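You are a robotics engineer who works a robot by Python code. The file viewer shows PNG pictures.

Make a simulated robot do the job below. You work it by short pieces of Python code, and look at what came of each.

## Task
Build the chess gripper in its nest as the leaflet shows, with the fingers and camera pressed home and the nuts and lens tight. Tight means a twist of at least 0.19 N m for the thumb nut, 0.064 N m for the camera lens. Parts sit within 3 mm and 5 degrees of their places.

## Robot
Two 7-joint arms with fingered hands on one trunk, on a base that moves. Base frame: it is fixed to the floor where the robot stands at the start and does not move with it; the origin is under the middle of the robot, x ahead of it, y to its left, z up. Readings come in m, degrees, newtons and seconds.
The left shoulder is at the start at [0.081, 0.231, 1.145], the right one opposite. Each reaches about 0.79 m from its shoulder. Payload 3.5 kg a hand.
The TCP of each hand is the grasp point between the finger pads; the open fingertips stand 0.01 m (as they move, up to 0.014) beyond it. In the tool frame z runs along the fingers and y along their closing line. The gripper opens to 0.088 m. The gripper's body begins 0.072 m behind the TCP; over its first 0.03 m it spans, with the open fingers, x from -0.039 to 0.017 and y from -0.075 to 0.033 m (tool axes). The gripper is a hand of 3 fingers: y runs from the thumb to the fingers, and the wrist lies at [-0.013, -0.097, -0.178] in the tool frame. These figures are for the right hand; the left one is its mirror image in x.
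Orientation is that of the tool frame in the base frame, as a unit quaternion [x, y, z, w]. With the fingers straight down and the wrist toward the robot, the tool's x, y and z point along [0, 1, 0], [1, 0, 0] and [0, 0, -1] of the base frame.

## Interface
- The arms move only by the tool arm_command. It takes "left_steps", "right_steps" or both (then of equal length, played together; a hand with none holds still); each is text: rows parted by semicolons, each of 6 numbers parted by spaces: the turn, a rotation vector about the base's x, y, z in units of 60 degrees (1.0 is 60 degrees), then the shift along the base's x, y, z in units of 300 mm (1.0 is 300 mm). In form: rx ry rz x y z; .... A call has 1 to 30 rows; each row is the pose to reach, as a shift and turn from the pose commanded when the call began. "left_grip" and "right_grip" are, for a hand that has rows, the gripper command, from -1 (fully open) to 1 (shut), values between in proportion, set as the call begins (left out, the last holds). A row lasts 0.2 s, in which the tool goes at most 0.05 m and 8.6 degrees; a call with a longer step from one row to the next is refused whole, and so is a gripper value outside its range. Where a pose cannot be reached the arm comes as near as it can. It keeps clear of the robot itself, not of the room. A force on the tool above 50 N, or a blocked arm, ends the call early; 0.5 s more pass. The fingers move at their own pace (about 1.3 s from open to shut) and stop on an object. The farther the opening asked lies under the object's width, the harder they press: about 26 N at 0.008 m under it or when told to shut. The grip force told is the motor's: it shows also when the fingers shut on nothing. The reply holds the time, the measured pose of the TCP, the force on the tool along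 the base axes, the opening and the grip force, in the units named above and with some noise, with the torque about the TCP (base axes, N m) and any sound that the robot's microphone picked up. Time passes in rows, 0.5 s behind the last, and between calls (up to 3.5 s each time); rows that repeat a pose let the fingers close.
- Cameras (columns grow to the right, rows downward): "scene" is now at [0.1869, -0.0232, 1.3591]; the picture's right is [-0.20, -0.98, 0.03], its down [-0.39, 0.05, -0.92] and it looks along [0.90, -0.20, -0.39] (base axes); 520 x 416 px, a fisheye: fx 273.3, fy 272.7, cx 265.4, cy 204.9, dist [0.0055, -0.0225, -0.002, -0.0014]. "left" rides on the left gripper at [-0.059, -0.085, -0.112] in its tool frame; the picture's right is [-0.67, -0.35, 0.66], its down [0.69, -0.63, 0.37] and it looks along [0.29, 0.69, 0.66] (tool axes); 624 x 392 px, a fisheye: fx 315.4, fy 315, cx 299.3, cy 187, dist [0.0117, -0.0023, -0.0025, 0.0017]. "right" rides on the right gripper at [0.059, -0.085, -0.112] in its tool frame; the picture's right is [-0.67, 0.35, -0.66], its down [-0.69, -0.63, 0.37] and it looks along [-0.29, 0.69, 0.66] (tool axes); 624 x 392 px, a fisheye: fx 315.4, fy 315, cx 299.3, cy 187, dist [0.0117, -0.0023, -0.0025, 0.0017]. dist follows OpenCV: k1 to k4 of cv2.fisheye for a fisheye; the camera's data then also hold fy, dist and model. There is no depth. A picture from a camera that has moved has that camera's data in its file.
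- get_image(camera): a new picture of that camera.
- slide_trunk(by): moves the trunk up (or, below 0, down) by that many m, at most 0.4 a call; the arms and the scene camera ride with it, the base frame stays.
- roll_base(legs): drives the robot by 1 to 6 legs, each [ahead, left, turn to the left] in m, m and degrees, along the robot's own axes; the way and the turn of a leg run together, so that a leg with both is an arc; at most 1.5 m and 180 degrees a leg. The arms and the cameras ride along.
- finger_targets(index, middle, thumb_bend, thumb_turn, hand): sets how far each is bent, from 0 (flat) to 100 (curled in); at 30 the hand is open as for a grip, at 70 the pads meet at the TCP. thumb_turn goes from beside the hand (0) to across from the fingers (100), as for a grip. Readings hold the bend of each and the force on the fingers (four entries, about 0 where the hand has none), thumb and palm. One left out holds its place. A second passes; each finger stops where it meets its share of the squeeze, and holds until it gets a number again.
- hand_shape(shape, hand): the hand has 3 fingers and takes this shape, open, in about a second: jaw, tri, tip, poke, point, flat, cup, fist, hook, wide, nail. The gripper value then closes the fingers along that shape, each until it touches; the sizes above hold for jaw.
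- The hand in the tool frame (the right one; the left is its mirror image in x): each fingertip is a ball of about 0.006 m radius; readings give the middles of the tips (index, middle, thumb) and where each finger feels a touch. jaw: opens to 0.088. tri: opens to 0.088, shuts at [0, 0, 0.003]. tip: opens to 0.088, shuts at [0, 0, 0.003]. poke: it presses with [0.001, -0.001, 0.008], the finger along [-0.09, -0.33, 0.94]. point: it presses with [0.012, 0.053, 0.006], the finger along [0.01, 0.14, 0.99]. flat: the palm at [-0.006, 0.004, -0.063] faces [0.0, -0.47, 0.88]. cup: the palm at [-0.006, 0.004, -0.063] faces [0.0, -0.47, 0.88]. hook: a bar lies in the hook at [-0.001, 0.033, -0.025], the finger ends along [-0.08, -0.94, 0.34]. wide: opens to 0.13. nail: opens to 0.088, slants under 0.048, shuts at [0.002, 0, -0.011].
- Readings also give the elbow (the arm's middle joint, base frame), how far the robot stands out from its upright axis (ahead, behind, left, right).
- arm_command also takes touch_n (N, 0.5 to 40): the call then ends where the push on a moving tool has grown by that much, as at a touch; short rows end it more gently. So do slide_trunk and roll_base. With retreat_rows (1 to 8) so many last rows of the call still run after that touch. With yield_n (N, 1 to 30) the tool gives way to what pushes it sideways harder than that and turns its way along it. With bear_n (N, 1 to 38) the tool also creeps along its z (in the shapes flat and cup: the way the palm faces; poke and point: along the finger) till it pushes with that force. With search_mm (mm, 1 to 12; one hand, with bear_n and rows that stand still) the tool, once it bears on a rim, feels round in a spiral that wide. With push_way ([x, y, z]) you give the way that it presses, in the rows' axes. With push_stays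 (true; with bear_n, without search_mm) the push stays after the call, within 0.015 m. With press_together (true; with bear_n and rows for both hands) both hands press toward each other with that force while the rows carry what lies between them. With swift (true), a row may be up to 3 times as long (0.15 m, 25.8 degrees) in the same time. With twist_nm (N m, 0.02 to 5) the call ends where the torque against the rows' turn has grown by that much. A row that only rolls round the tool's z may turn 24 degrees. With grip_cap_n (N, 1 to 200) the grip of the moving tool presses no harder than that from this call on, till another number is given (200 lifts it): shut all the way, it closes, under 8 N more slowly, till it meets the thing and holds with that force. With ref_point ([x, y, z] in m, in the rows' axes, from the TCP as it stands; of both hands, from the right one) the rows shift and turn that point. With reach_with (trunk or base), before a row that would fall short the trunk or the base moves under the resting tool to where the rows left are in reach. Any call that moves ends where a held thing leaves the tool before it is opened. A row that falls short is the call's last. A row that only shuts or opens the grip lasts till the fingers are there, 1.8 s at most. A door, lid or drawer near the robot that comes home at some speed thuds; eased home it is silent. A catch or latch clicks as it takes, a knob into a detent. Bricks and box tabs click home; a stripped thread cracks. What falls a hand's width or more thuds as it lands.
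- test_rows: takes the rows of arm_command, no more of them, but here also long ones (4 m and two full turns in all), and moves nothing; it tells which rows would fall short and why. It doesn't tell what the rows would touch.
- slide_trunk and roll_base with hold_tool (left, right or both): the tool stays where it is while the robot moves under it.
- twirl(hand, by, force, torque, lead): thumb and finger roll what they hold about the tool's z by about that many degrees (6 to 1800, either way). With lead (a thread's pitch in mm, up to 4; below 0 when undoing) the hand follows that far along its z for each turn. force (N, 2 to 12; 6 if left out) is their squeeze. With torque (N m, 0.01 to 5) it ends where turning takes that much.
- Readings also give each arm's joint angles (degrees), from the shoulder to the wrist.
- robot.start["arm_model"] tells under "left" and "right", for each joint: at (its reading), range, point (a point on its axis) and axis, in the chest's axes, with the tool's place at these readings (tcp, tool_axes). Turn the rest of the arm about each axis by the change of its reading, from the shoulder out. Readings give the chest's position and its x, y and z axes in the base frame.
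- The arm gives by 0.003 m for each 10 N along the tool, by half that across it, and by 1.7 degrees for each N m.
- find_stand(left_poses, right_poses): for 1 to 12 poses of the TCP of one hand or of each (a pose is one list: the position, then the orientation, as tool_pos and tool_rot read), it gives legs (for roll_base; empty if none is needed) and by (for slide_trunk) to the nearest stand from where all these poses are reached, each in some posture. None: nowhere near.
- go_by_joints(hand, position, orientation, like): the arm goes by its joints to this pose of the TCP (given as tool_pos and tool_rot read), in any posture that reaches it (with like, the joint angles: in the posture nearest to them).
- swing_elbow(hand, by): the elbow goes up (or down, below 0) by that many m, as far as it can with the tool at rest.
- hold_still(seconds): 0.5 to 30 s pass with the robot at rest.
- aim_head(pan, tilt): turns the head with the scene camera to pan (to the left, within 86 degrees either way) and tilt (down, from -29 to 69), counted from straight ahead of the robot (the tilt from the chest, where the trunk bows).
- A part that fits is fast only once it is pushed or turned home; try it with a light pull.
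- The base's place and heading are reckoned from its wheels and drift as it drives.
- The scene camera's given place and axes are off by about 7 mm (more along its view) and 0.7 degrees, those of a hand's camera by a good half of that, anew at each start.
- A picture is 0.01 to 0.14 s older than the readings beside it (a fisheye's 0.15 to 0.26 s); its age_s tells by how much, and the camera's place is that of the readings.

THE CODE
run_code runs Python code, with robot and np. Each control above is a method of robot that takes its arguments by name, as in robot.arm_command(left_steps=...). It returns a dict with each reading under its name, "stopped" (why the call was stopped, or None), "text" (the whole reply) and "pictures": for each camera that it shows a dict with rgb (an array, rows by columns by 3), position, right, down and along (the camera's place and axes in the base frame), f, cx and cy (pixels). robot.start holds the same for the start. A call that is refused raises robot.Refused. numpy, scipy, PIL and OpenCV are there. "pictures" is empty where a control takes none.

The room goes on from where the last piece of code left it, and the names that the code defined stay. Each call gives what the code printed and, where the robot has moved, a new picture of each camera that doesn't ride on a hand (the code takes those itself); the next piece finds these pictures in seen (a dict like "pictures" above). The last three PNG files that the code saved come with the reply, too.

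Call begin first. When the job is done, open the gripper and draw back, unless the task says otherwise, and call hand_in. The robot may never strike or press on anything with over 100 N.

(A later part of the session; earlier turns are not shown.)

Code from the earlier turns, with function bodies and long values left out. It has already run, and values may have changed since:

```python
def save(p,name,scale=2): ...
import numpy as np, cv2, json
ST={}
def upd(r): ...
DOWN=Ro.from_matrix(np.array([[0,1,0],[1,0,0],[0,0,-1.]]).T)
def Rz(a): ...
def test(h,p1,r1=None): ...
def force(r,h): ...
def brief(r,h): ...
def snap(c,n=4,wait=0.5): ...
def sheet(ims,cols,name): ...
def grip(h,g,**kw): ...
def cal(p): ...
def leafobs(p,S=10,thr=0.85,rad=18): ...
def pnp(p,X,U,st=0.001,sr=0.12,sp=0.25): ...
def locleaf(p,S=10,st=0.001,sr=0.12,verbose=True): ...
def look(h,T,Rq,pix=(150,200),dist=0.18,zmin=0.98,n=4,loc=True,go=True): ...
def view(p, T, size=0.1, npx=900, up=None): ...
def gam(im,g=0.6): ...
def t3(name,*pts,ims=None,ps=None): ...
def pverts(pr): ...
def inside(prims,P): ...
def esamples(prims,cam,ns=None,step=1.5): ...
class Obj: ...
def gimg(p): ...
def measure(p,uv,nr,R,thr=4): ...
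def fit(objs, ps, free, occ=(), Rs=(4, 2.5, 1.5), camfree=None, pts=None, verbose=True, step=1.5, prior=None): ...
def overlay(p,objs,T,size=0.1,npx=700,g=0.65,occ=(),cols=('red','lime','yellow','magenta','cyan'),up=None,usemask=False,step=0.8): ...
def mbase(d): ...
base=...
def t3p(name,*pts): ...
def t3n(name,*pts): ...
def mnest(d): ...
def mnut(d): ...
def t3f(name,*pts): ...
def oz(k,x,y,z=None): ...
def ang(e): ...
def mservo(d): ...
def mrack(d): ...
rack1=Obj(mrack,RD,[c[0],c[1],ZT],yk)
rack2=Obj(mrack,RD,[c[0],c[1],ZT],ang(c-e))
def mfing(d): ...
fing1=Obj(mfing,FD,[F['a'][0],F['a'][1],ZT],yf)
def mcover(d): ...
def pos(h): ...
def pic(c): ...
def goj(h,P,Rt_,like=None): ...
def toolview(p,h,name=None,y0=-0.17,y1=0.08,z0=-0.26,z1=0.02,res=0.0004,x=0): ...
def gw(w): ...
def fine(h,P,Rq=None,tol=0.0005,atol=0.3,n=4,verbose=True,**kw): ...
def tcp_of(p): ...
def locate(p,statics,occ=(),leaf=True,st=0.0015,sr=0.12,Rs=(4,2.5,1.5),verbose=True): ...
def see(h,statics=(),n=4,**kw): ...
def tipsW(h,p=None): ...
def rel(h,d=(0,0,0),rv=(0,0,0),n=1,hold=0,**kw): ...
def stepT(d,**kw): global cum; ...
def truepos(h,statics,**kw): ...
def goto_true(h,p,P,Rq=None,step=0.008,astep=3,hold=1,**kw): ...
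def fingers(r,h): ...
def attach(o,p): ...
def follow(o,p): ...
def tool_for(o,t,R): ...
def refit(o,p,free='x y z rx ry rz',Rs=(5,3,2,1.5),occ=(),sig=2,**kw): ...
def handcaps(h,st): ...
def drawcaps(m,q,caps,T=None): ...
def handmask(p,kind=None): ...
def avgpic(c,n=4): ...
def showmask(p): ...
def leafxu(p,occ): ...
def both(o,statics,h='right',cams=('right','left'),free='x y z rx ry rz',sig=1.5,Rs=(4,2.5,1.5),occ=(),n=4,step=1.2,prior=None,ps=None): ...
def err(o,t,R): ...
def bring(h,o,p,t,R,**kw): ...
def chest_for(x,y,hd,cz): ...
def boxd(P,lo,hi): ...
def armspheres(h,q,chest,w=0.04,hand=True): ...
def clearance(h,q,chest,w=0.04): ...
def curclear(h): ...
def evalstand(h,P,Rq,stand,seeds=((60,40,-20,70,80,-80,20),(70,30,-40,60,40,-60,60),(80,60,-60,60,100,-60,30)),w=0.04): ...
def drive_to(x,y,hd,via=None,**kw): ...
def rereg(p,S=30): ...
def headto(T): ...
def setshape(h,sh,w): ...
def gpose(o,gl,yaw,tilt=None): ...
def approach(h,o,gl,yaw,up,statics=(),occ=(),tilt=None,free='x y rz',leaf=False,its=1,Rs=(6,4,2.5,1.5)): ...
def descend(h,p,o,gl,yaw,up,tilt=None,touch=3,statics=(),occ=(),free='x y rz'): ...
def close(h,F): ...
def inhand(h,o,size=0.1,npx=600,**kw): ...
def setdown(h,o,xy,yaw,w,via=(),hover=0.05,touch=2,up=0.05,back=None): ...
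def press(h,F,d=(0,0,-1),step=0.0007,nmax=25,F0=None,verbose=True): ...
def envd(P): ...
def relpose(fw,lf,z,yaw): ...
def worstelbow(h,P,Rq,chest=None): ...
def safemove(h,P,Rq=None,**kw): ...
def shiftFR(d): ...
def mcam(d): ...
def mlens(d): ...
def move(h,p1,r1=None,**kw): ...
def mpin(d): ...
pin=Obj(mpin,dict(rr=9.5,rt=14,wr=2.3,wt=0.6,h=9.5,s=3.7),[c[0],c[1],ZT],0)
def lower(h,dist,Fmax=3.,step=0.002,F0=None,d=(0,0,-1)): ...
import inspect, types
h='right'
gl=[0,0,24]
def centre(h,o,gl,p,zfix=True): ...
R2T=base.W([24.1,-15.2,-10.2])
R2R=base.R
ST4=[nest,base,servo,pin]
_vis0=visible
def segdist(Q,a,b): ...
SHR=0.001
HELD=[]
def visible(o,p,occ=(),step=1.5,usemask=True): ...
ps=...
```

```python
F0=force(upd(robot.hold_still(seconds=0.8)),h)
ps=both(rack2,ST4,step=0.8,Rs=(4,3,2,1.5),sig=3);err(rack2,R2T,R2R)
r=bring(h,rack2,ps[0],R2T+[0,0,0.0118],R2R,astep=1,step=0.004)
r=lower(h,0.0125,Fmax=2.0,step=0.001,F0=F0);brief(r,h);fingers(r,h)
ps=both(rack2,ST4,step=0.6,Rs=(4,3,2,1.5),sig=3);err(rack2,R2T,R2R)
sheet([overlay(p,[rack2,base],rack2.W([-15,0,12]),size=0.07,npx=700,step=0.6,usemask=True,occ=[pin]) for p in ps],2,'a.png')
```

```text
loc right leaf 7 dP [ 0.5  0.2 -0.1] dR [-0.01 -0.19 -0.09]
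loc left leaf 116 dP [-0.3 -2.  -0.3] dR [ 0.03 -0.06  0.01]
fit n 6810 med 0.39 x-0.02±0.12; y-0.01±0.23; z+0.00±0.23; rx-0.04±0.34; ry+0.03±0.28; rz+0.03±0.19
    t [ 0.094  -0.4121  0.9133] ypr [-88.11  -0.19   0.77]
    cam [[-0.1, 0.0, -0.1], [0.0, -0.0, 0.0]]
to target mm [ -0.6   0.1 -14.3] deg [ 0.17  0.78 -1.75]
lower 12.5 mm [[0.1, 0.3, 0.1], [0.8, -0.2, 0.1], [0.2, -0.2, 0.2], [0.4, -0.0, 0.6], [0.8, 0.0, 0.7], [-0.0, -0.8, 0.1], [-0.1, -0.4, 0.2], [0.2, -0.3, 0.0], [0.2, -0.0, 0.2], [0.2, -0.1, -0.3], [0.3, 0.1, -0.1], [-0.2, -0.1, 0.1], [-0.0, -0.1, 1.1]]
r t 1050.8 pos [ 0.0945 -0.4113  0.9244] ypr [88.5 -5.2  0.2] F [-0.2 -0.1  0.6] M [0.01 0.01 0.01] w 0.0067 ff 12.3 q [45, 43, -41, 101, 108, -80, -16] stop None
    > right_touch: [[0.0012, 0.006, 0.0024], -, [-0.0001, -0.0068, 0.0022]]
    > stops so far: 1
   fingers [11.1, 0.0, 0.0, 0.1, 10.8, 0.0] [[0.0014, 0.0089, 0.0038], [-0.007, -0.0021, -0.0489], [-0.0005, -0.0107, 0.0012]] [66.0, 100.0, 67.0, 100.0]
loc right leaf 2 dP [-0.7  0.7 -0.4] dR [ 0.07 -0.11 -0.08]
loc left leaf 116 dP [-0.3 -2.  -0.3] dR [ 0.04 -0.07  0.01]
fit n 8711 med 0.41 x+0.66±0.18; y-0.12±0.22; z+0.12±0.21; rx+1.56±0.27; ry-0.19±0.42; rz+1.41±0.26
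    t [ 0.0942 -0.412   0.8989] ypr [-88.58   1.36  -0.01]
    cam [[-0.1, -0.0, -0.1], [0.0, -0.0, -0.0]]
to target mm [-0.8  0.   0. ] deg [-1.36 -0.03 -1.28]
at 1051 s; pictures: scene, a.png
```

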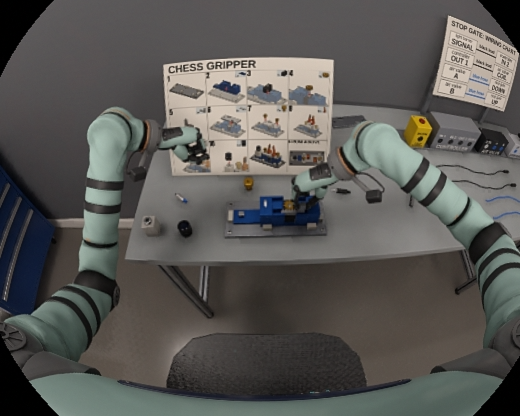

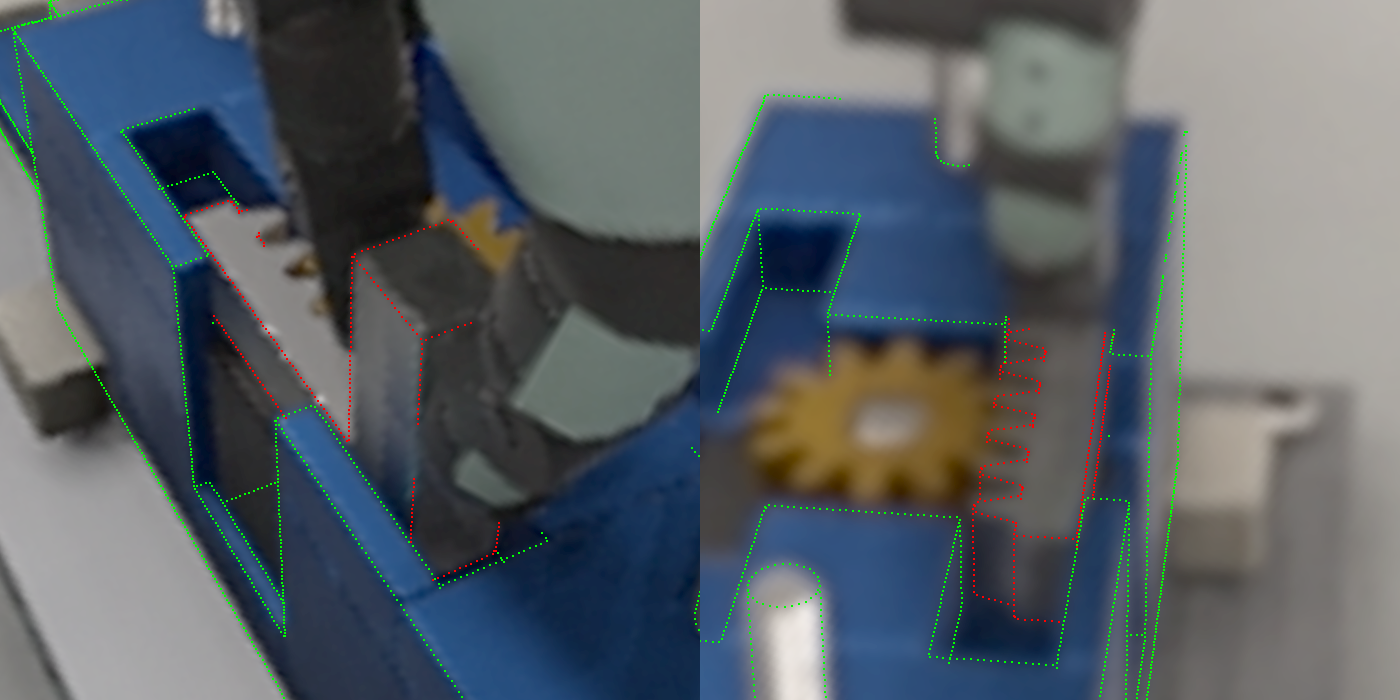

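```python
r=lower(h,0.0015,Fmax=2.0,step=0.0005,F0=F0)
r=grip(h,gw(0.026),grip_cap_n=200);brief(r,h);HELD[:]=[]
r=rel(h,[0,0,0.04],n=8,touch_n=4);brief(r,h)
def check(objs,statics,cams=('right','left'),free='x y z rx ry rz',Rs=(3,2,1.5),step=0.6):
    allo=list(objs)+list(statics)
    ps=[see(c,statics,occ=allo) for c in cams]
    return fit(allo,ps,[free]*len(objs)+['']*len(statics),Rs=Rs,step=step,camfree=(0.001,0.1),pts=[leafxu(p,allo) for p in ps])
ps=check([rack2],ST4);err(rack2,R2T,R2R);print(base.L(rack2.t))
sheet([overlay(p,[rack2,pin],rack2.W([-15,0,12]),size=0.08,npx=700,step=0.6,occ=[base]) for p in ps]+[gam(view(p,rack2.W([-15,0,12]),0.08,700)) for p in ps],2,'a.png')
```

```text
lower 0.5 mm [[0.3, -0.2, 3.5]]
r t 1053.6 pos [ 0.0958 -0.413   0.9228] ypr [88.5 -5.2  0.2] F [-0.1  0.2  0.9] M [0.02 0.03 0.01] w 0.0279 ff 0.0 q [45, 43, -41, 101, 108, -80, -16] stop None
    > stops so far: 1
r t 1055.6 pos [ 0.0936 -0.4126  0.9634] ypr [88.5 -5.   0.4] F [0.2 0.1 0.5] M [-0.01 -0.01  0.02] w 0.0277 ff 0.1 q [49, 45, -39, 104, 112, -83, -11] stop None
    > stops so far: 1
loc right leaf 12 dP [1.2 1.9 0.3] dR [ 0.13 -0.13 -0.11]
loc left leaf 116 dP [-0.3 -2.  -0.2] dR [ 0.04 -0.04  0.  ]
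fit n 10099 med 0.4 x-0.07±0.14; y-0.22±0.11; z+0.20±0.14; rx-1.54±0.19; ry+0.40±0.31; rz-0.17±0.21
    t [ 0.0941 -0.4123  0.8991] ypr [-88.76  -0.17  -0.45]
    cam [[-0.0, -0.1, -0.2], [0.1, 0.1, 0.1]]
to target mm [-0.7  0.2 -0.2] deg [ 0.18 -0.45 -1.1 ]
[ 24.3464 -14.4819 -10.0092]
at 1057 s; pictures: scene, a.png
```

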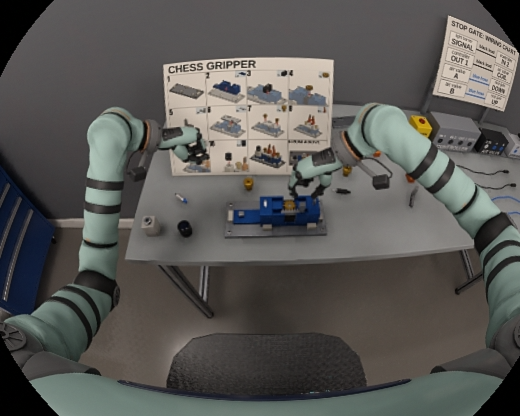

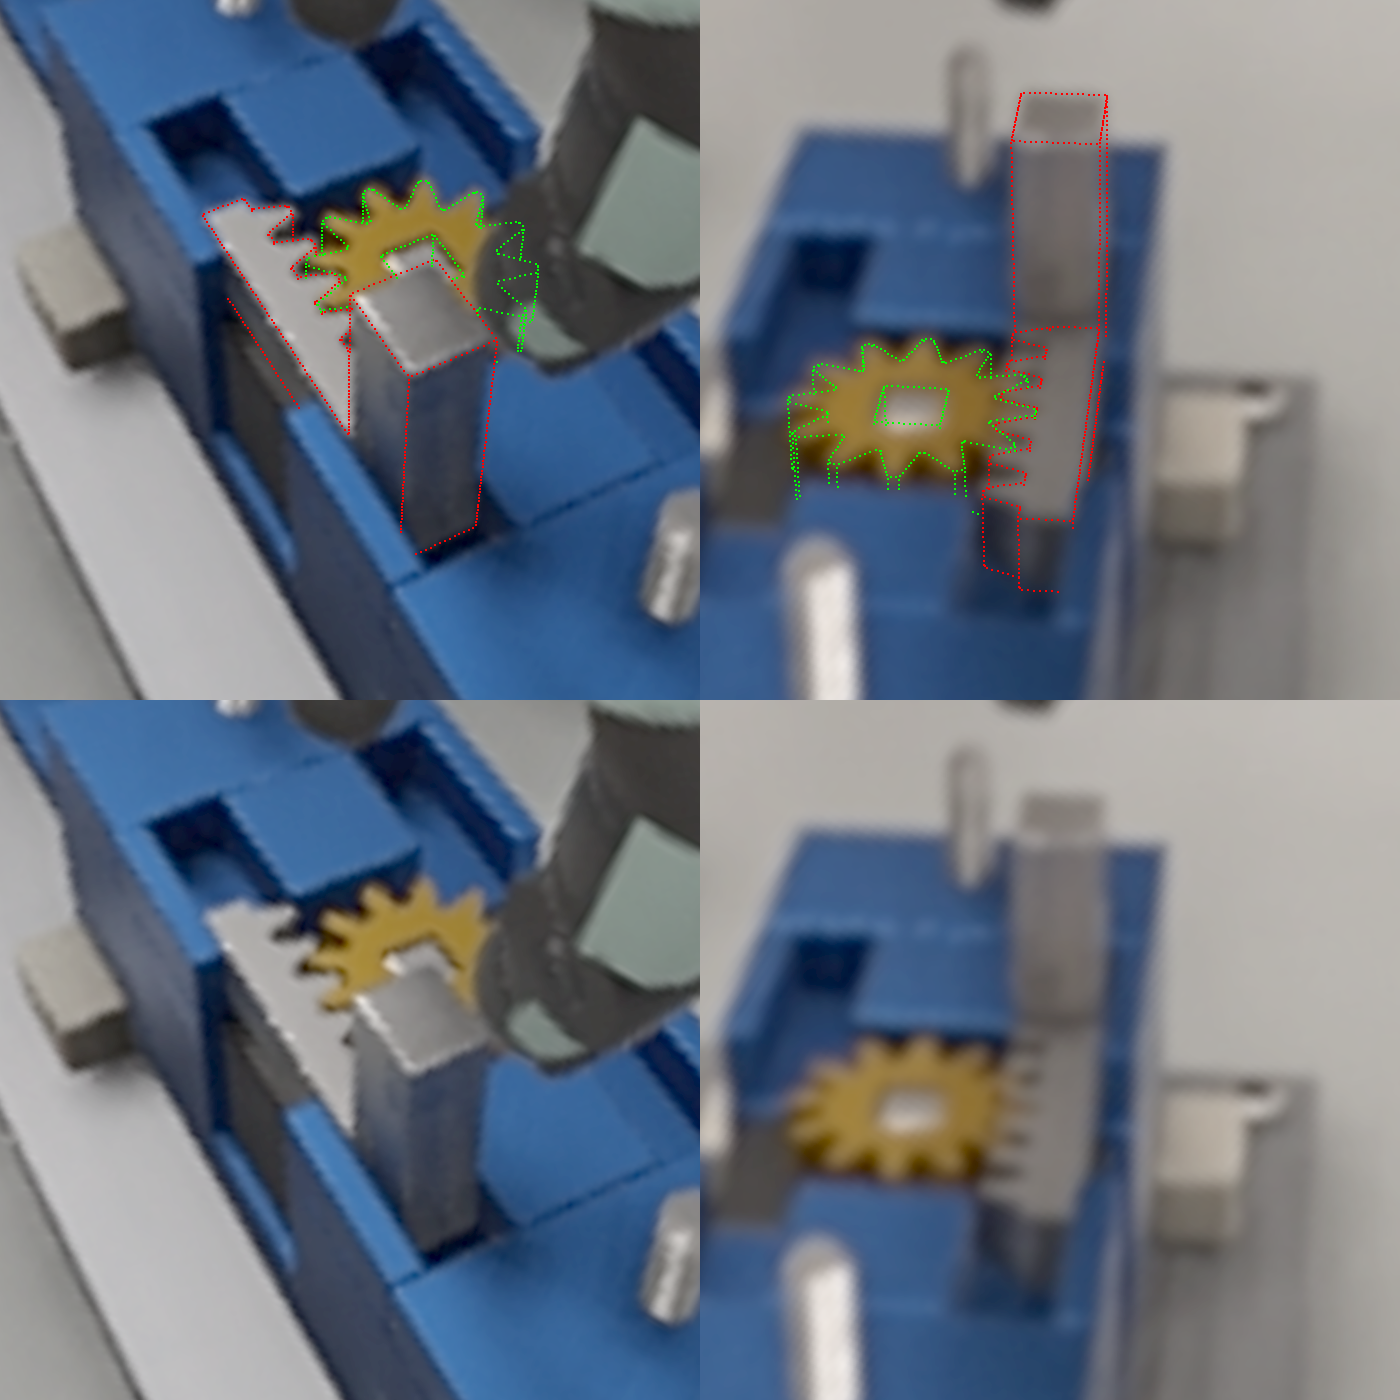

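```python
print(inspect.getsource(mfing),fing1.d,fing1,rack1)
G,Rg=gpose(rack1,gl,0);print(G,test(h,G,Rg))
move(h,[0.10,-0.45,0.99],Rz(80)*DOWN,step=0.02,astep=4,quiet=True)
r=move(h,[0.14,-0.66,0.985],Rz(20)*DOWN,step=0.02,astep=4)
print(test(h,G,Rg))
r=move(h,[G[0]-0.012,G[1]+0.006,0.95],Rg,step=0.02,astep=4)
p=cal(snap(h));fit([rack1,fing1],[p],['x y rz','x y rz'],Rs=(8,6,4,2.5,1.5),step=0.8)
sheet([overlay(p,[rack1,fing1],rack1.W([15,0,25]),size=0.15,npx=900)],1,'a.png');save(p,'b.png',2)
```

```text
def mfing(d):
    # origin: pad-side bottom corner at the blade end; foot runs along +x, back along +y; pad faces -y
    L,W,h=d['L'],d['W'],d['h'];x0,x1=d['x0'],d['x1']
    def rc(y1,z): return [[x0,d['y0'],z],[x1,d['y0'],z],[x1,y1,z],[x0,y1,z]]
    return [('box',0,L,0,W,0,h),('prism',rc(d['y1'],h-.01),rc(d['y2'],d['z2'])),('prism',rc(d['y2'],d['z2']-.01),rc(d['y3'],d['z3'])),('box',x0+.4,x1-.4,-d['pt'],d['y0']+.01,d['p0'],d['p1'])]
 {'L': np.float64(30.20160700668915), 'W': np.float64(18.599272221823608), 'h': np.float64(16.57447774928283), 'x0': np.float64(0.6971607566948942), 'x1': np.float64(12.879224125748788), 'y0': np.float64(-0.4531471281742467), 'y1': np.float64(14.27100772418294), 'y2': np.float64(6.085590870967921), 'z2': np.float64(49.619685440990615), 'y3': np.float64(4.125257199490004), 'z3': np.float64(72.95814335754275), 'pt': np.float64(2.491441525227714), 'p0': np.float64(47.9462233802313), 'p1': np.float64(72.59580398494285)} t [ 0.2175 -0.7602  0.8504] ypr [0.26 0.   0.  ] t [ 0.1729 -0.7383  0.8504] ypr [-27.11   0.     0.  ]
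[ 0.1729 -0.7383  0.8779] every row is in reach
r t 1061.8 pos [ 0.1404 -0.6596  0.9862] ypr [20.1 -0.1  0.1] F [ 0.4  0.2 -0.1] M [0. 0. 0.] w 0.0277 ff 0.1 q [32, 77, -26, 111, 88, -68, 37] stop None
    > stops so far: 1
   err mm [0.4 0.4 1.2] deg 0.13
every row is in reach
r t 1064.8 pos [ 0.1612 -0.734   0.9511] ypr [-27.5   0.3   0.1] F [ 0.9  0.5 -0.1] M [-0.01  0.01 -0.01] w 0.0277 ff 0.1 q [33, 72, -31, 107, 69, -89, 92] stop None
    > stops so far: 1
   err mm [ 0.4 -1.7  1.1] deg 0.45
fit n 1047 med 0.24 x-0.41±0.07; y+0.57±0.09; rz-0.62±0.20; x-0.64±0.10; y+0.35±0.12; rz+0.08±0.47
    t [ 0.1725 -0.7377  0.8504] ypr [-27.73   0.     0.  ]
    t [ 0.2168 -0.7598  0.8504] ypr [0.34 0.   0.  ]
at 1065 s; pictures: scene, a.png, b.png
```

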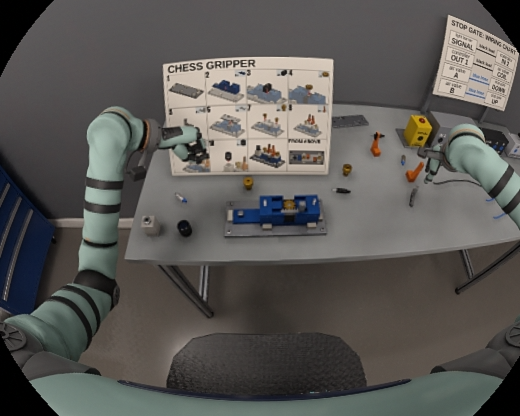

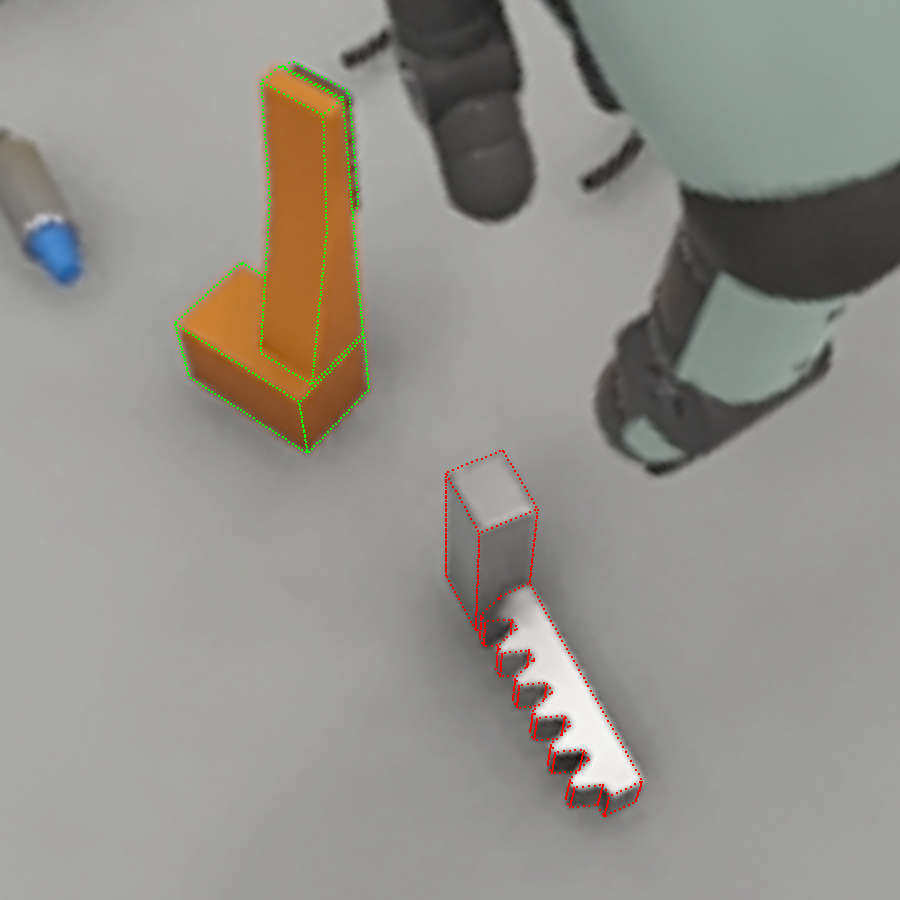

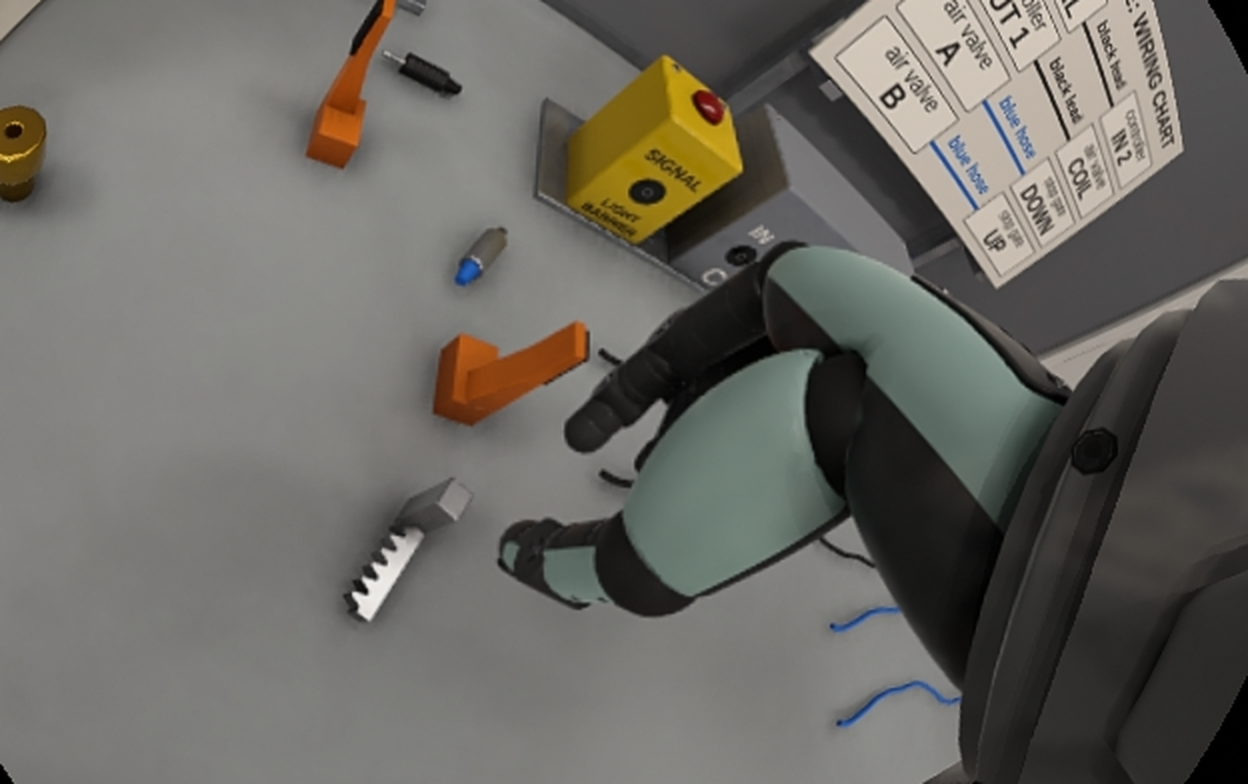

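```python
def handclear(h,P,Rq,objs,st=None):
    out=[]
    for o in objs:
        E=o.W(esamples(o.prims(),o.L(P+[0.01,0.013,0.2]),step=1.0)[0]);El=Rq.inv().apply(E-P)
        out.append(round(min((segdist(El,np.array(a),np.array(b))-r).min() for a,b,r in handcaps(h,st or ST))*1000,1))
    return out
r=grip(h,gw(0.022));fingers(r,h)
gl1=[-2,0,25]
G,Rg=gpose(rack1,gl1,0)
print([handclear(h,G+[0,0,z],Rg,[fing1,rack1]) for z in (0,0.01,0.02,0.03,0.05)])
goto_true(h,p,G+[0,0,0.022],Rg,step=0.006,touch_n=4)
p=cal(snap(h));fit([rack1,fing1],[p],['x y rz','x y rz'],Rs=(4,2.5,1.5),step=0.8)
print('tips in part frame',np.round(rack1.L(tipsW(h,p)),1).tolist(),handclear(h,*tcp_of(p),[fing1]))
sheet([overlay(p,[rack1,fing1],rack1.W([15,0,35]),size=0.13,npx=900)],1,'a.png')
```

```text
fingers [0.0, 0.0, 0.0, 0.0, 0.1, 0.1] [[0.0, 0.017, 0.0034], [-0.0082, -0.0027, -0.0393], [-0.0002, -0.0168, 0.0036]] [60.0, 93.0, 61.0, 100.0]
[[np.float64(6.5), np.float64(1.8)], [np.float64(6.9), np.float64(0.6)], [np.float64(7.3), np.float64(5.8)], [np.float64(11.0), np.float64(14.4)], [np.float64(21.8), np.float64(33.6)]]
fit n 873 med 0.27 x-1.55±0.06; y-1.44±0.07; rz+0.26±0.16; x-1.00±0.12; y-1.29±0.16; rz-0.34±0.51
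    t [ 0.1709 -0.7392  0.8504] ypr [-27.47   0.     0.  ]
    t [ 0.2158 -0.7611  0.8504] ypr [-0.  0.  0.]
tips in part frame [[13.6, 0.4, 47.9], [-6.2, -7.7, 90.6], [-20.2, 0.1, 47.6]] [np.float64(9.8)]
at 1069 s; pictures: scene, a.png
```

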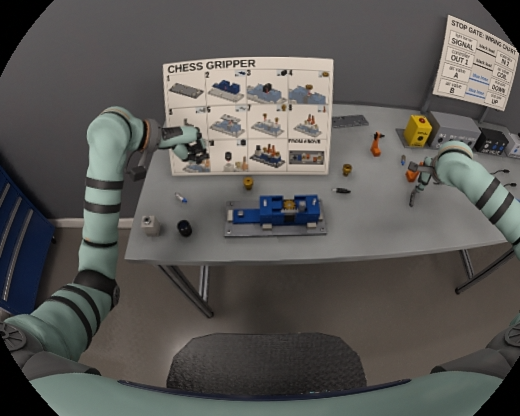

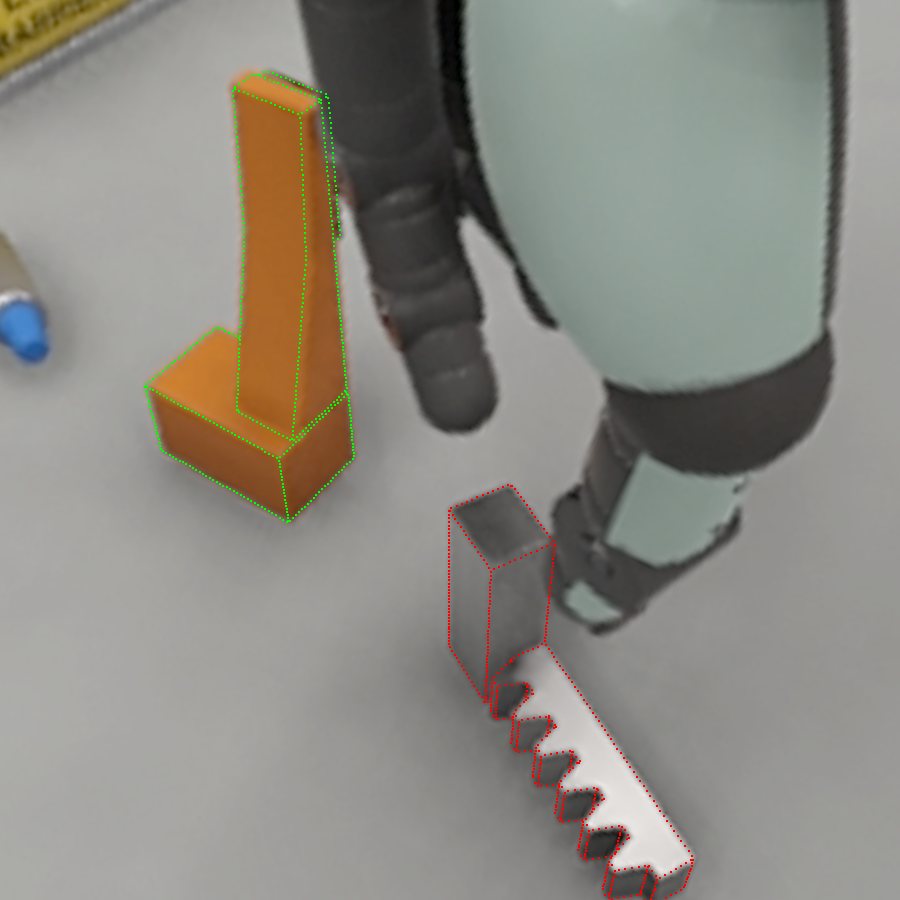

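```python
rel(h,rack1.R.apply([0.002,0,0]),n=1)
r=rel(h,[0,0,-0.012],n=6,touch_n=3);brief(r,h)
p=cal(snap(h));fit([rack1,fing1],[p],['x y rz','x y rz'],Rs=(4,2.5,1.5),step=0.8)
print('tips in part frame',np.round(rack1.L(tipsW(h,p)),1).tolist(),handclear(h,*tcp_of(p),[fing1]))
centre(h,rack1,[-1,0,25],p)
p=cal(snap(h));fit([rack1,fing1],[p],['x y rz','x y rz'],Rs=(4,2.5,1.5),step=0.8)
print('tips in part frame',np.round(rack1.L(tipsW(h,p)),1).tolist(),handclear(h,*tcp_of(p),[fing1]))
sheet([overlay(p,[rack1,fing1],rack1.W([15,0,35]),size=0.13,npx=900)],1,'a.png')
```

```text
r t 1071.5 pos [ 0.1722 -0.7364  0.8887] ypr [-27.3  -0.3  -0.2] F [ 0.4 -1.1 -0.3] M [0.03 0.01 0.02] w 0.0212 ff 0.0 q [31, 66, -34, 100, 58, -81, 89] stop None
    > stops so far: 1
fit n 801 med 0.31 x+0.96±0.06; y+1.01±0.08; rz-0.26±0.18; x+0.07±0.12; y+1.35±0.17; rz-0.61±0.53
    t [ 0.1719 -0.7382  0.8504] ypr [-27.73   0.     0.  ]
    t [ 0.2159 -0.7597  0.8504] ypr [-0.61  0.    0.  ]
tips in part frame [[16.2, 1.0, 34.5], [-3.6, -7.1, 77.1], [-17.6, 0.7, 34.2]] [np.float64(5.4)]
centre by mm [-0.6 -0.6 -9.3]
fit n 725 med 0.27 x+0.07±0.07; y+0.47±0.11; rz+0.15±0.22; x+0.18±0.12; y+0.43±0.17; rz+0.31±0.53
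    t [ 0.1719 -0.7377  0.8504] ypr [-27.59   0.     0.  ]
    t [ 0.2161 -0.7593  0.8504] ypr [-0.3  0.   0. ]
tips in part frame [[15.2, -0.5, 25.3], [-4.6, -8.6, 68.0], [-18.6, -0.7, 25.0]] [np.float64(6.1)]
at 1074 s; pictures: scene, a.png
```

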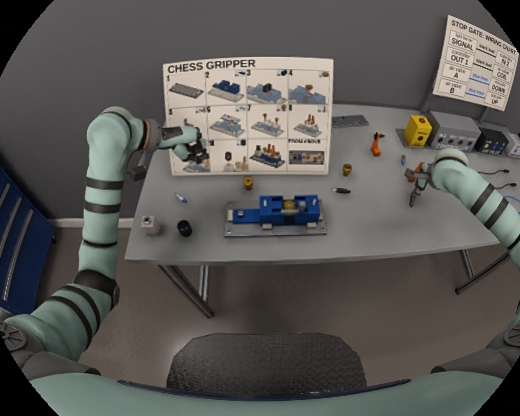

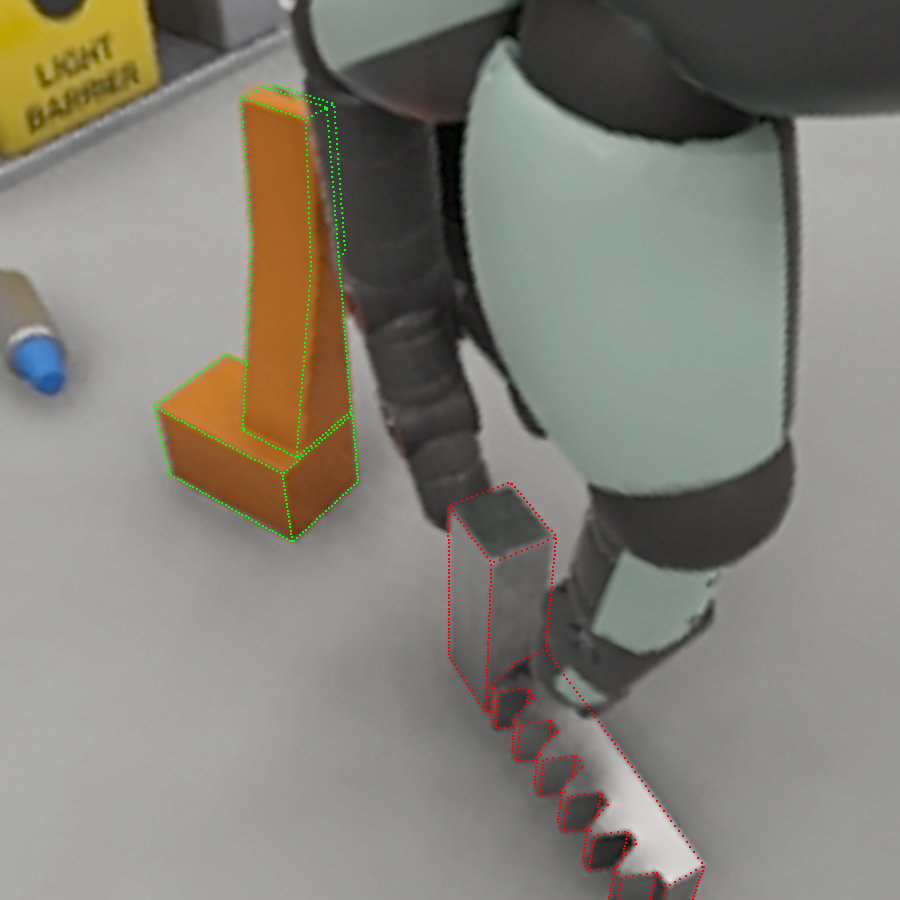

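```python
attach(rack1,p);HELD[:]=[('right',rack1)]
r=close(h,12)
r=rel(h,np.array([0,0,0.012])+rack1.R.apply([-0.004,0,0]),n=4,hold=2);brief(r,h);fingers(r,h)
p=inhand(h,rack1)
print('tips in part frame',np.round(rack1.L(tipsW(h,p)),1).tolist())
sheet([overlay(p,[rack1,fing1],rack1.W([0,0,20]),size=0.13,npx=900,usemask=True)],1,'a.png')
```

```text
r t 1074.9 pos [ 0.1706 -0.7365  0.8793] ypr [-27.3  -0.3  -0.2] F [-0.2 -0.1  0.2] M [-0.03 -0.02  0.  ] w 0.0084 ff 11.9 q [30, 65, -34, 99, 56, -80, 89] stop None
    > right_touch: [[-0.0001, 0.008, 0.0029], -, [-0.0009, -0.0041, 0.0019]]
    > stops so far: 1
   fingers [11.2, 0.0, 0.0, 0.1, 11.1, 0.0] [[-0.0005, 0.0112, 0.0027], [-0.0078, -0.0034, -0.043], [0.0, -0.0079, 0.0025]] [65.0, 96.0, 68.0, 100.0]
r t 1076.4 pos [ 0.1666 -0.7369  0.8904] ypr [-27.3  -0.3  -0.2] F [-0.1  0.1 -0.3] M [-0.   -0.01  0.01] w 0.0079 ff 11.4 q [30, 66, -33, 101, 58, -82, 90] stop None
    > right_touch: [[0.0001, 0.0073, 0.0029], -, [0.0003, -0.0047, 0.0015]]
    > stops so far: 1
   fingers [11.0, 0.0, 0.1, 0.1, 11.0, 0.0] [[-0.0005, 0.0112, 0.0027], [-0.0067, -0.0023, -0.0491], [0.0, -0.0079, 0.0025]] [65.0, 100.0, 68.0, 100.0]
fit n 483 med 0.28 x-0.85±0.20; y+0.13±0.25; z-0.33±0.43; rx+0.88±0.41; ry+1.09±0.44; rz+1.28±0.28
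    t [ 0.1686 -0.738   0.8624] ypr [-26.27   1.19   0.25]
   moved in hand mm [-0.3 -0.8  0.3] deg [ 1.4  0.3 -1.3]
tips in part frame [[9.5, -0.8, 26.6], [-5.4, -6.3, 78.0], [-9.5, 0.1, 26.3]]
at 1077 s; pictures: scene, a.png
```

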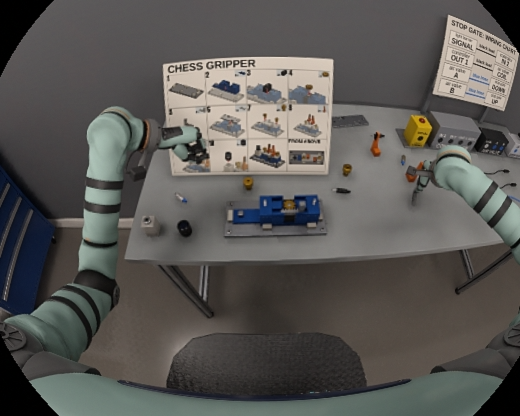

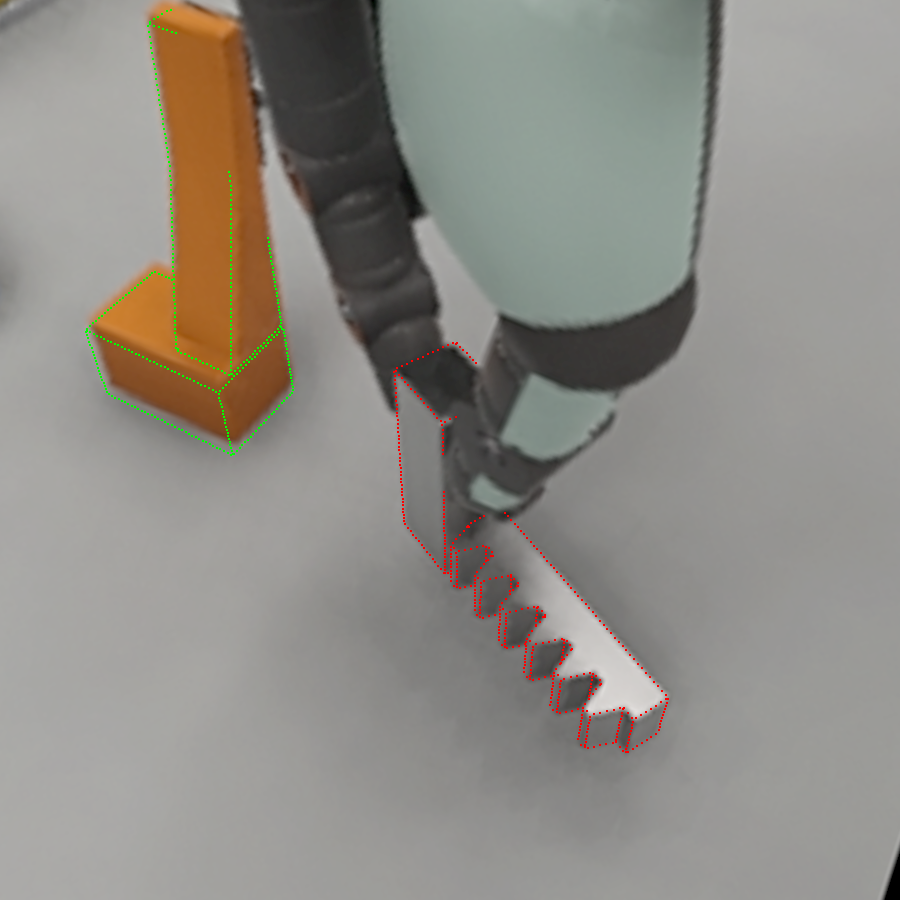

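```python
R1T=base.W([-24.2,14.9,-10.1]);R1R=Rz(180)*base.R
t,R=tool_for(rack1,R1T,R1R);print(t,R.as_euler('ZYX',degrees=True))
r=move(h,[0.15,-0.73,0.985],None,step=0.012,quiet=True)
r=move(h,[0.12,-0.58,0.995],Rz(30)*DOWN,step=0.02,astep=4,quiet=True)
r=move(h,[t[0],t[1],0.99],R,step=0.02,astep=4);fingers(r,h)
r=move(h,t+[0,0,0.024],R,step=0.008,touch_n=4)
ST5=ST4+[rack2]
ps=both(rack1,ST5,step=0.6,Rs=(5,4,3,2,1.5),sig=3);err(rack1,R1T,R1R)
sheet([overlay(p,[rack1,pin,base,rack2],rack1.W([-15,0,5]),size=0.09,npx=700,step=0.6,usemask=True) for p in ps],2,'a.png')
```

```text
[ 0.1235 -0.3654  0.928 ] [178.9798   0.4428 178.5114]
r t 1086.4 pos [ 0.1235 -0.3659  0.991 ] ypr [88.9 -1.4 -0.6] F [ 0.2 -0.9 -0.7] M [-0.04 -0.01  0.04] w 0.0079 ff 12.1 q [60, 37, -43, 96, 111, -87, -5] stop None
    > right_touch: [[0.0003, 0.0069, 0.003], -, [-0.0002, -0.0061, 0.0025]]
    > stops so far: 1
   err mm [ 0.1 -0.5  1. ] deg 0.23
   fingers [10.8, 0.1, 0.1, 0.0, 10.9, 0.0] [[0.0008, 0.0093, 0.0028], [-0.0067, -0.0023, -0.0491], [-0.0008, -0.0089, 0.0026]] [66.0, 100.0, 68.0, 100.0]
r t 1088.4 pos [ 0.1233 -0.3645  0.9514] ypr [88.9 -1.4 -0.6] F [ 0.1 -0.3 -0.6] M [0.   0.04 0.02] w 0.0079 ff 12.4 q [55, 34, -43, 94, 106, -85, -9] stop None
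    > right_touch: [[0.0003, 0.0075, 0.0027], -, [0.0003, -0.005, 0.0025]]
    > stops so far: 1
   err mm [-0.2  0.9 -0.6] deg 0.23
loc right leaf 11 dP [-1.  1.  0.] dR [ 0.06 -0.06 -0.02]
loc left leaf 117 dP [-0.3 -1.9 -0.1] dR [ 0.05 -0.03  0.01]
fit n 10451 med 0.39 x-0.37±0.11; y+0.03±0.14; z-0.47±0.18; rx-0.07±0.42; ry+0.05±0.23; rz-1.58±0.21
    t [ 0.1236 -0.3627  0.922 ] ypr [88.31  0.11 -0.12]
    cam [[-0.0, -0.0, 0.0], [0.1, 0.1, 0.1]]
to target mm [ -0.2  -0.9 -22.9] deg [0.12 0.12 1.83]
at 1089 s; pictures: scene, a.png
```

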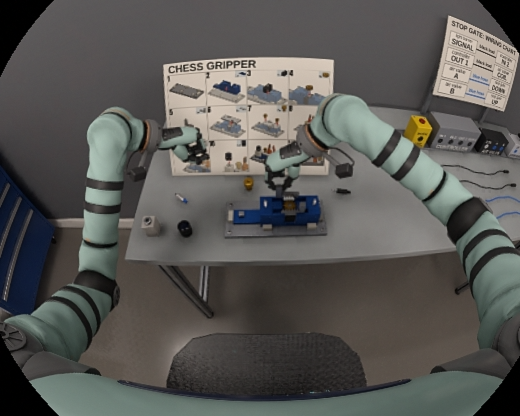

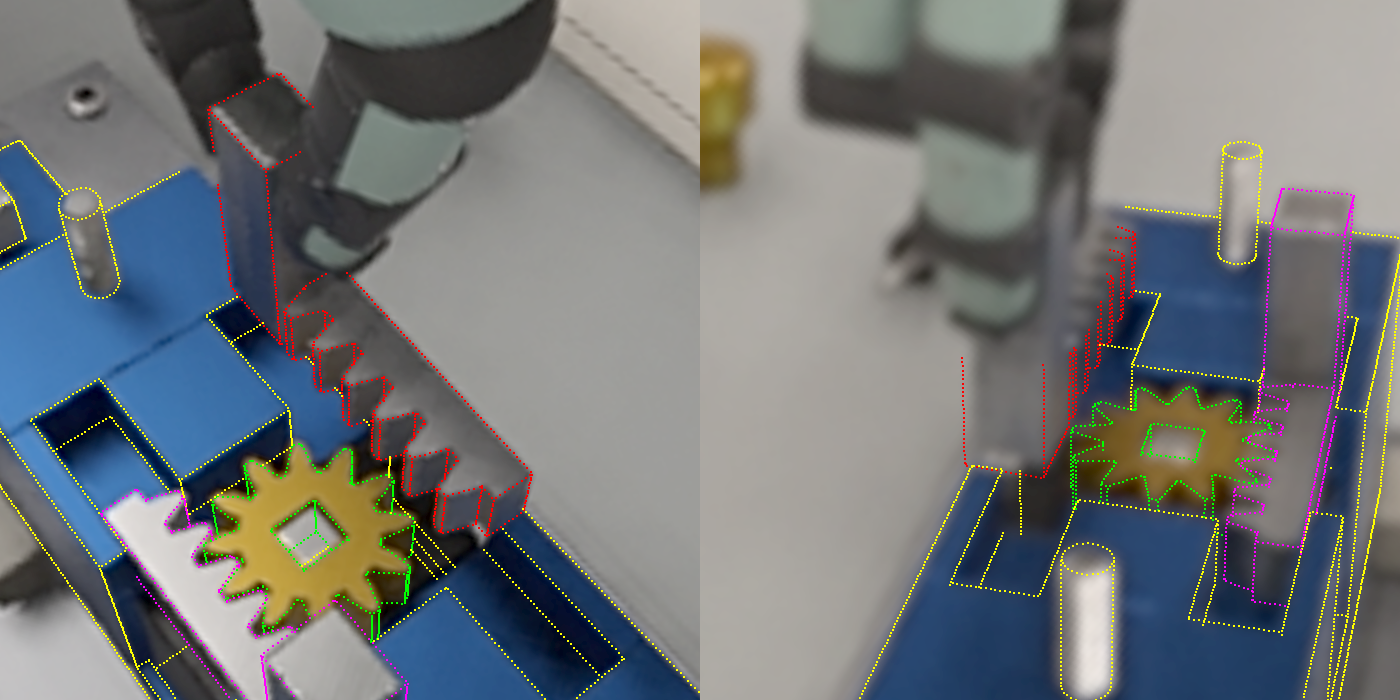

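```python
rk=rack1.copy();rk.d=dict(rk.d);r2=rack2.copy();r2.d=dict(r2.d)
HELD[:]=[('right',rack1)]
_=fit([rk,r2]+ST4,ps,['x y z rx ry rz b yt yr a h']*2+['']*4,Rs=(2,1.5,1.2),step=0.5,prior={'b':1,'yt':1,'yr':1,'a':1,'h':1})
for i in range(2):
    r=bring(h,rack1,ps[0],R1T+[0,0,0.0135],R1R,astep=1,step=0.004,touch_n=4)
    ps=both(rack1,ST5,step=0.6,Rs=(4,3,2,1.5),sig=3);err(rack1,R1T,R1R)
sheet([overlay(p,[rack1,pin,base,rack2],rack1.W([-15,0,5]),size=0.07,npx=700,step=0.6,usemask=True) for p in ps],2,'a.png')
```

```text
fit n 12088 med 0.35 x-0.32±0.11; y-0.18±0.15; z+0.89±0.23; rx+0.50±0.41; ry-0.25±0.29; rz+0.39±0.24; b=4.8±0.1; yt=5.1±0.1; yr=0.6±0.1; a=5.6±0.1; h=33.7±0.2; x-0.37±0.15; y-0.30±0.11; z+0.26±0.25; rx-0.29±0.26; ry+0.14±0.29; rz+0.04±0.20; b=4.7±0.1; yt=5.6±0.2; yr=1.1±0.1; a=5.6±0.1; h=33.6±0.3
    t [ 0.1233 -0.3629  0.9229] ypr [88.7  -0.39 -0.35]
    t [ 0.0938 -0.4126  0.8994] ypr [-88.72  -0.46  -0.6 ]
loc right leaf 9 dP [ 0.6  1.6 -1.5] dR [ 0.08 -0.12 -0.06]
loc left leaf 117 dP [-0.3 -1.9 -0.2] dR [ 0.03 -0.04  0.  ]
fit n 10121 med 0.39 x+0.11±0.12; y-0.16±0.16; z+0.47±0.26; rx+0.18±0.43; ry-0.51±0.24; rz+0.02±0.21
    t [ 0.1229 -0.3648  0.9122] ypr [90.12 -0.04 -0.43]
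    cam [[-0.0, -0.0, -0.0], [0.1, 0.1, 0.0]]
to target mm [  0.5   1.2 -13.2] deg [-0.04  0.43  0.03]
loc right leaf 8 dP [-0.7 -1.1  0.7] dR [ 0.08 -0.08 -0.14]
loc left leaf 117 dP [-0.3 -1.9 -0.2] dR [ 0.04 -0.04 -0.01]
fit n 10272 med 0.4 x-0.15±0.10; y-0.01±0.14; z-0.02±0.24; rx+0.05±0.41; ry+0.27±0.23; rz+0.11±0.20
    t [ 0.1235 -0.3637  0.9127] ypr [90.24 -0.14  0.39]
    cam [[-0.0, -0.1, -0.0], [0.1, 0.1, 0.0]]
to target mm [ -0.1   0.1 -13.7] deg [-0.14 -0.39 -0.1 ]
at 1091 s; pictures: scene, a.png
```

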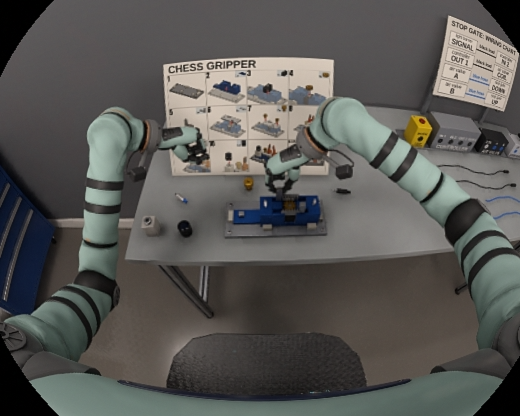

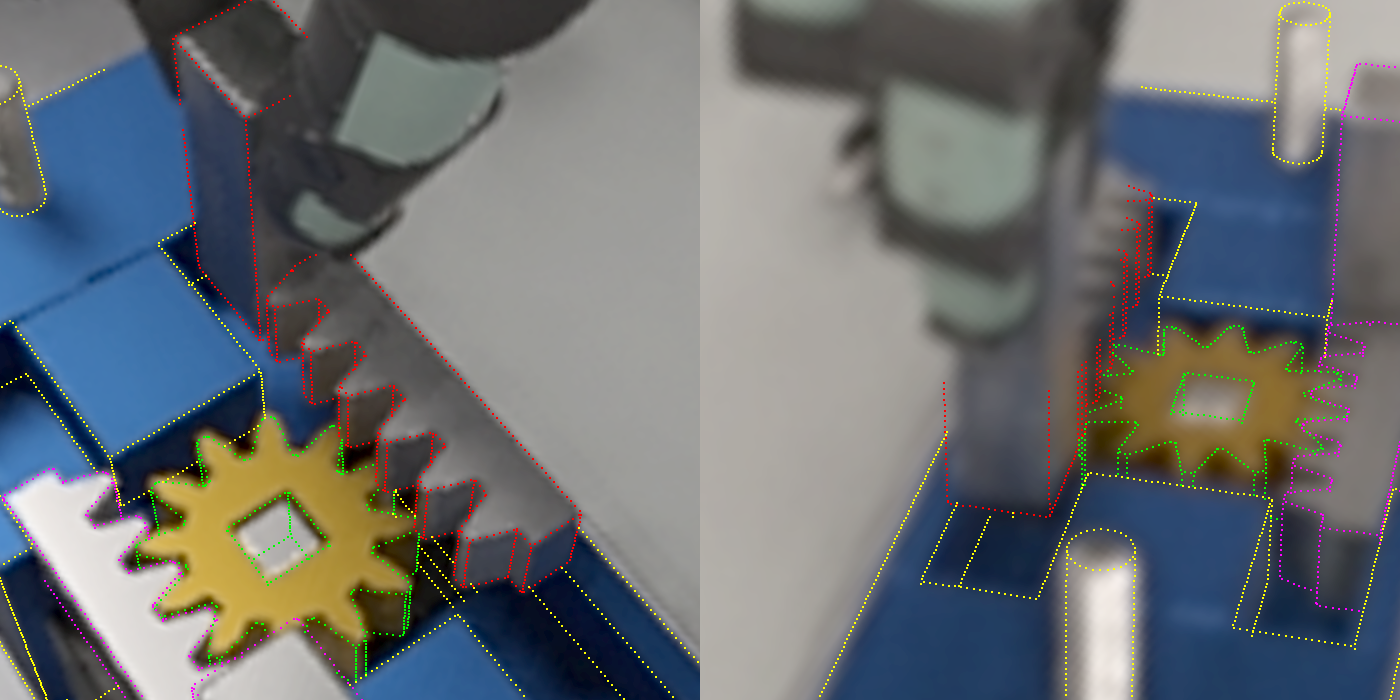

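```python
r=lower(h,0.0150,Fmax=2.0,step=0.001);brief(r,h);fingers(r,h)
ps=both(rack1,ST5,step=0.6,Rs=(4,3,2,1.5),sig=3);err(rack1,R1T,R1R)
sheet([overlay(p,[rack1,pin,base,rack2],rack1.W([-15,0,8]),size=0.07,npx=700,step=0.6,usemask=True) for p in ps],2,'a.png')
```

```text
lower 15.0 mm [[-0.3, -0.0, -0.0], [-0.1, -0.6, 0.2], [0.1, -0.1, -0.4], [0.0, -0.3, -0.1], [-0.1, 0.0, 0.1], [0.3, -0.4, 0.3], [0.7, 0.3, 0.6], [0.2, 0.1, -0.5], [0.2, -0.1, -0.6], [0.2, 0.2, -0.2], [0.2, 0.1, 0.4], [0.3, -0.2, -0.3], [-0.0, 0.4, 0.0], [0.2, 0.4, -0.2], [-0.1, -0.3, -0.3]]
r t 1102.7 pos [ 0.1248 -0.3646  0.9279] ypr [90.7 -1.4  0.3] F [-0.3 -0.1 -0.7] M [ 0.01 -0.   -0.01] w 0.0079 ff 11.6 q [54, 33, -43, 91, 106, -85, -14] stop None
    > right_touch: [[0.001, 0.007, 0.0032], -, [-0.0005, -0.0051, 0.0025]]
    > stops so far: 1
   fingers [11.0, 0.0, 0.0, 0.1, 11.0, 0.0] [[0.0001, 0.0095, 0.0033], [-0.0067, -0.0023, -0.0491], [0.0005, -0.009, 0.0017]] [66.0, 100.0, 68.0, 100.0]
loc right leaf 5 dP [ 1.1  0.7 -0.6] dR [ 0.06 -0.11 -0.04]
loc left leaf 117 dP [-0.3 -2.  -0.2] dR [ 0.04 -0.05  0.  ]
fit n 9464 med 0.39 x+0.06±0.19; y+0.23±0.27; z-0.29±0.33; rx+0.26±0.63; ry+0.23±0.34; rz+0.90±0.32
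    t [ 0.1234 -0.364   0.8984] ypr [91.12 -0.31  0.63]
    cam [[0.0, -0.0, -0.0], [0.1, 0.1, 0.0]]
to target mm [-0.   0.4  0.6] deg [-0.3  -0.63 -0.98]
at 1103 s; pictures: scene, a.png
```

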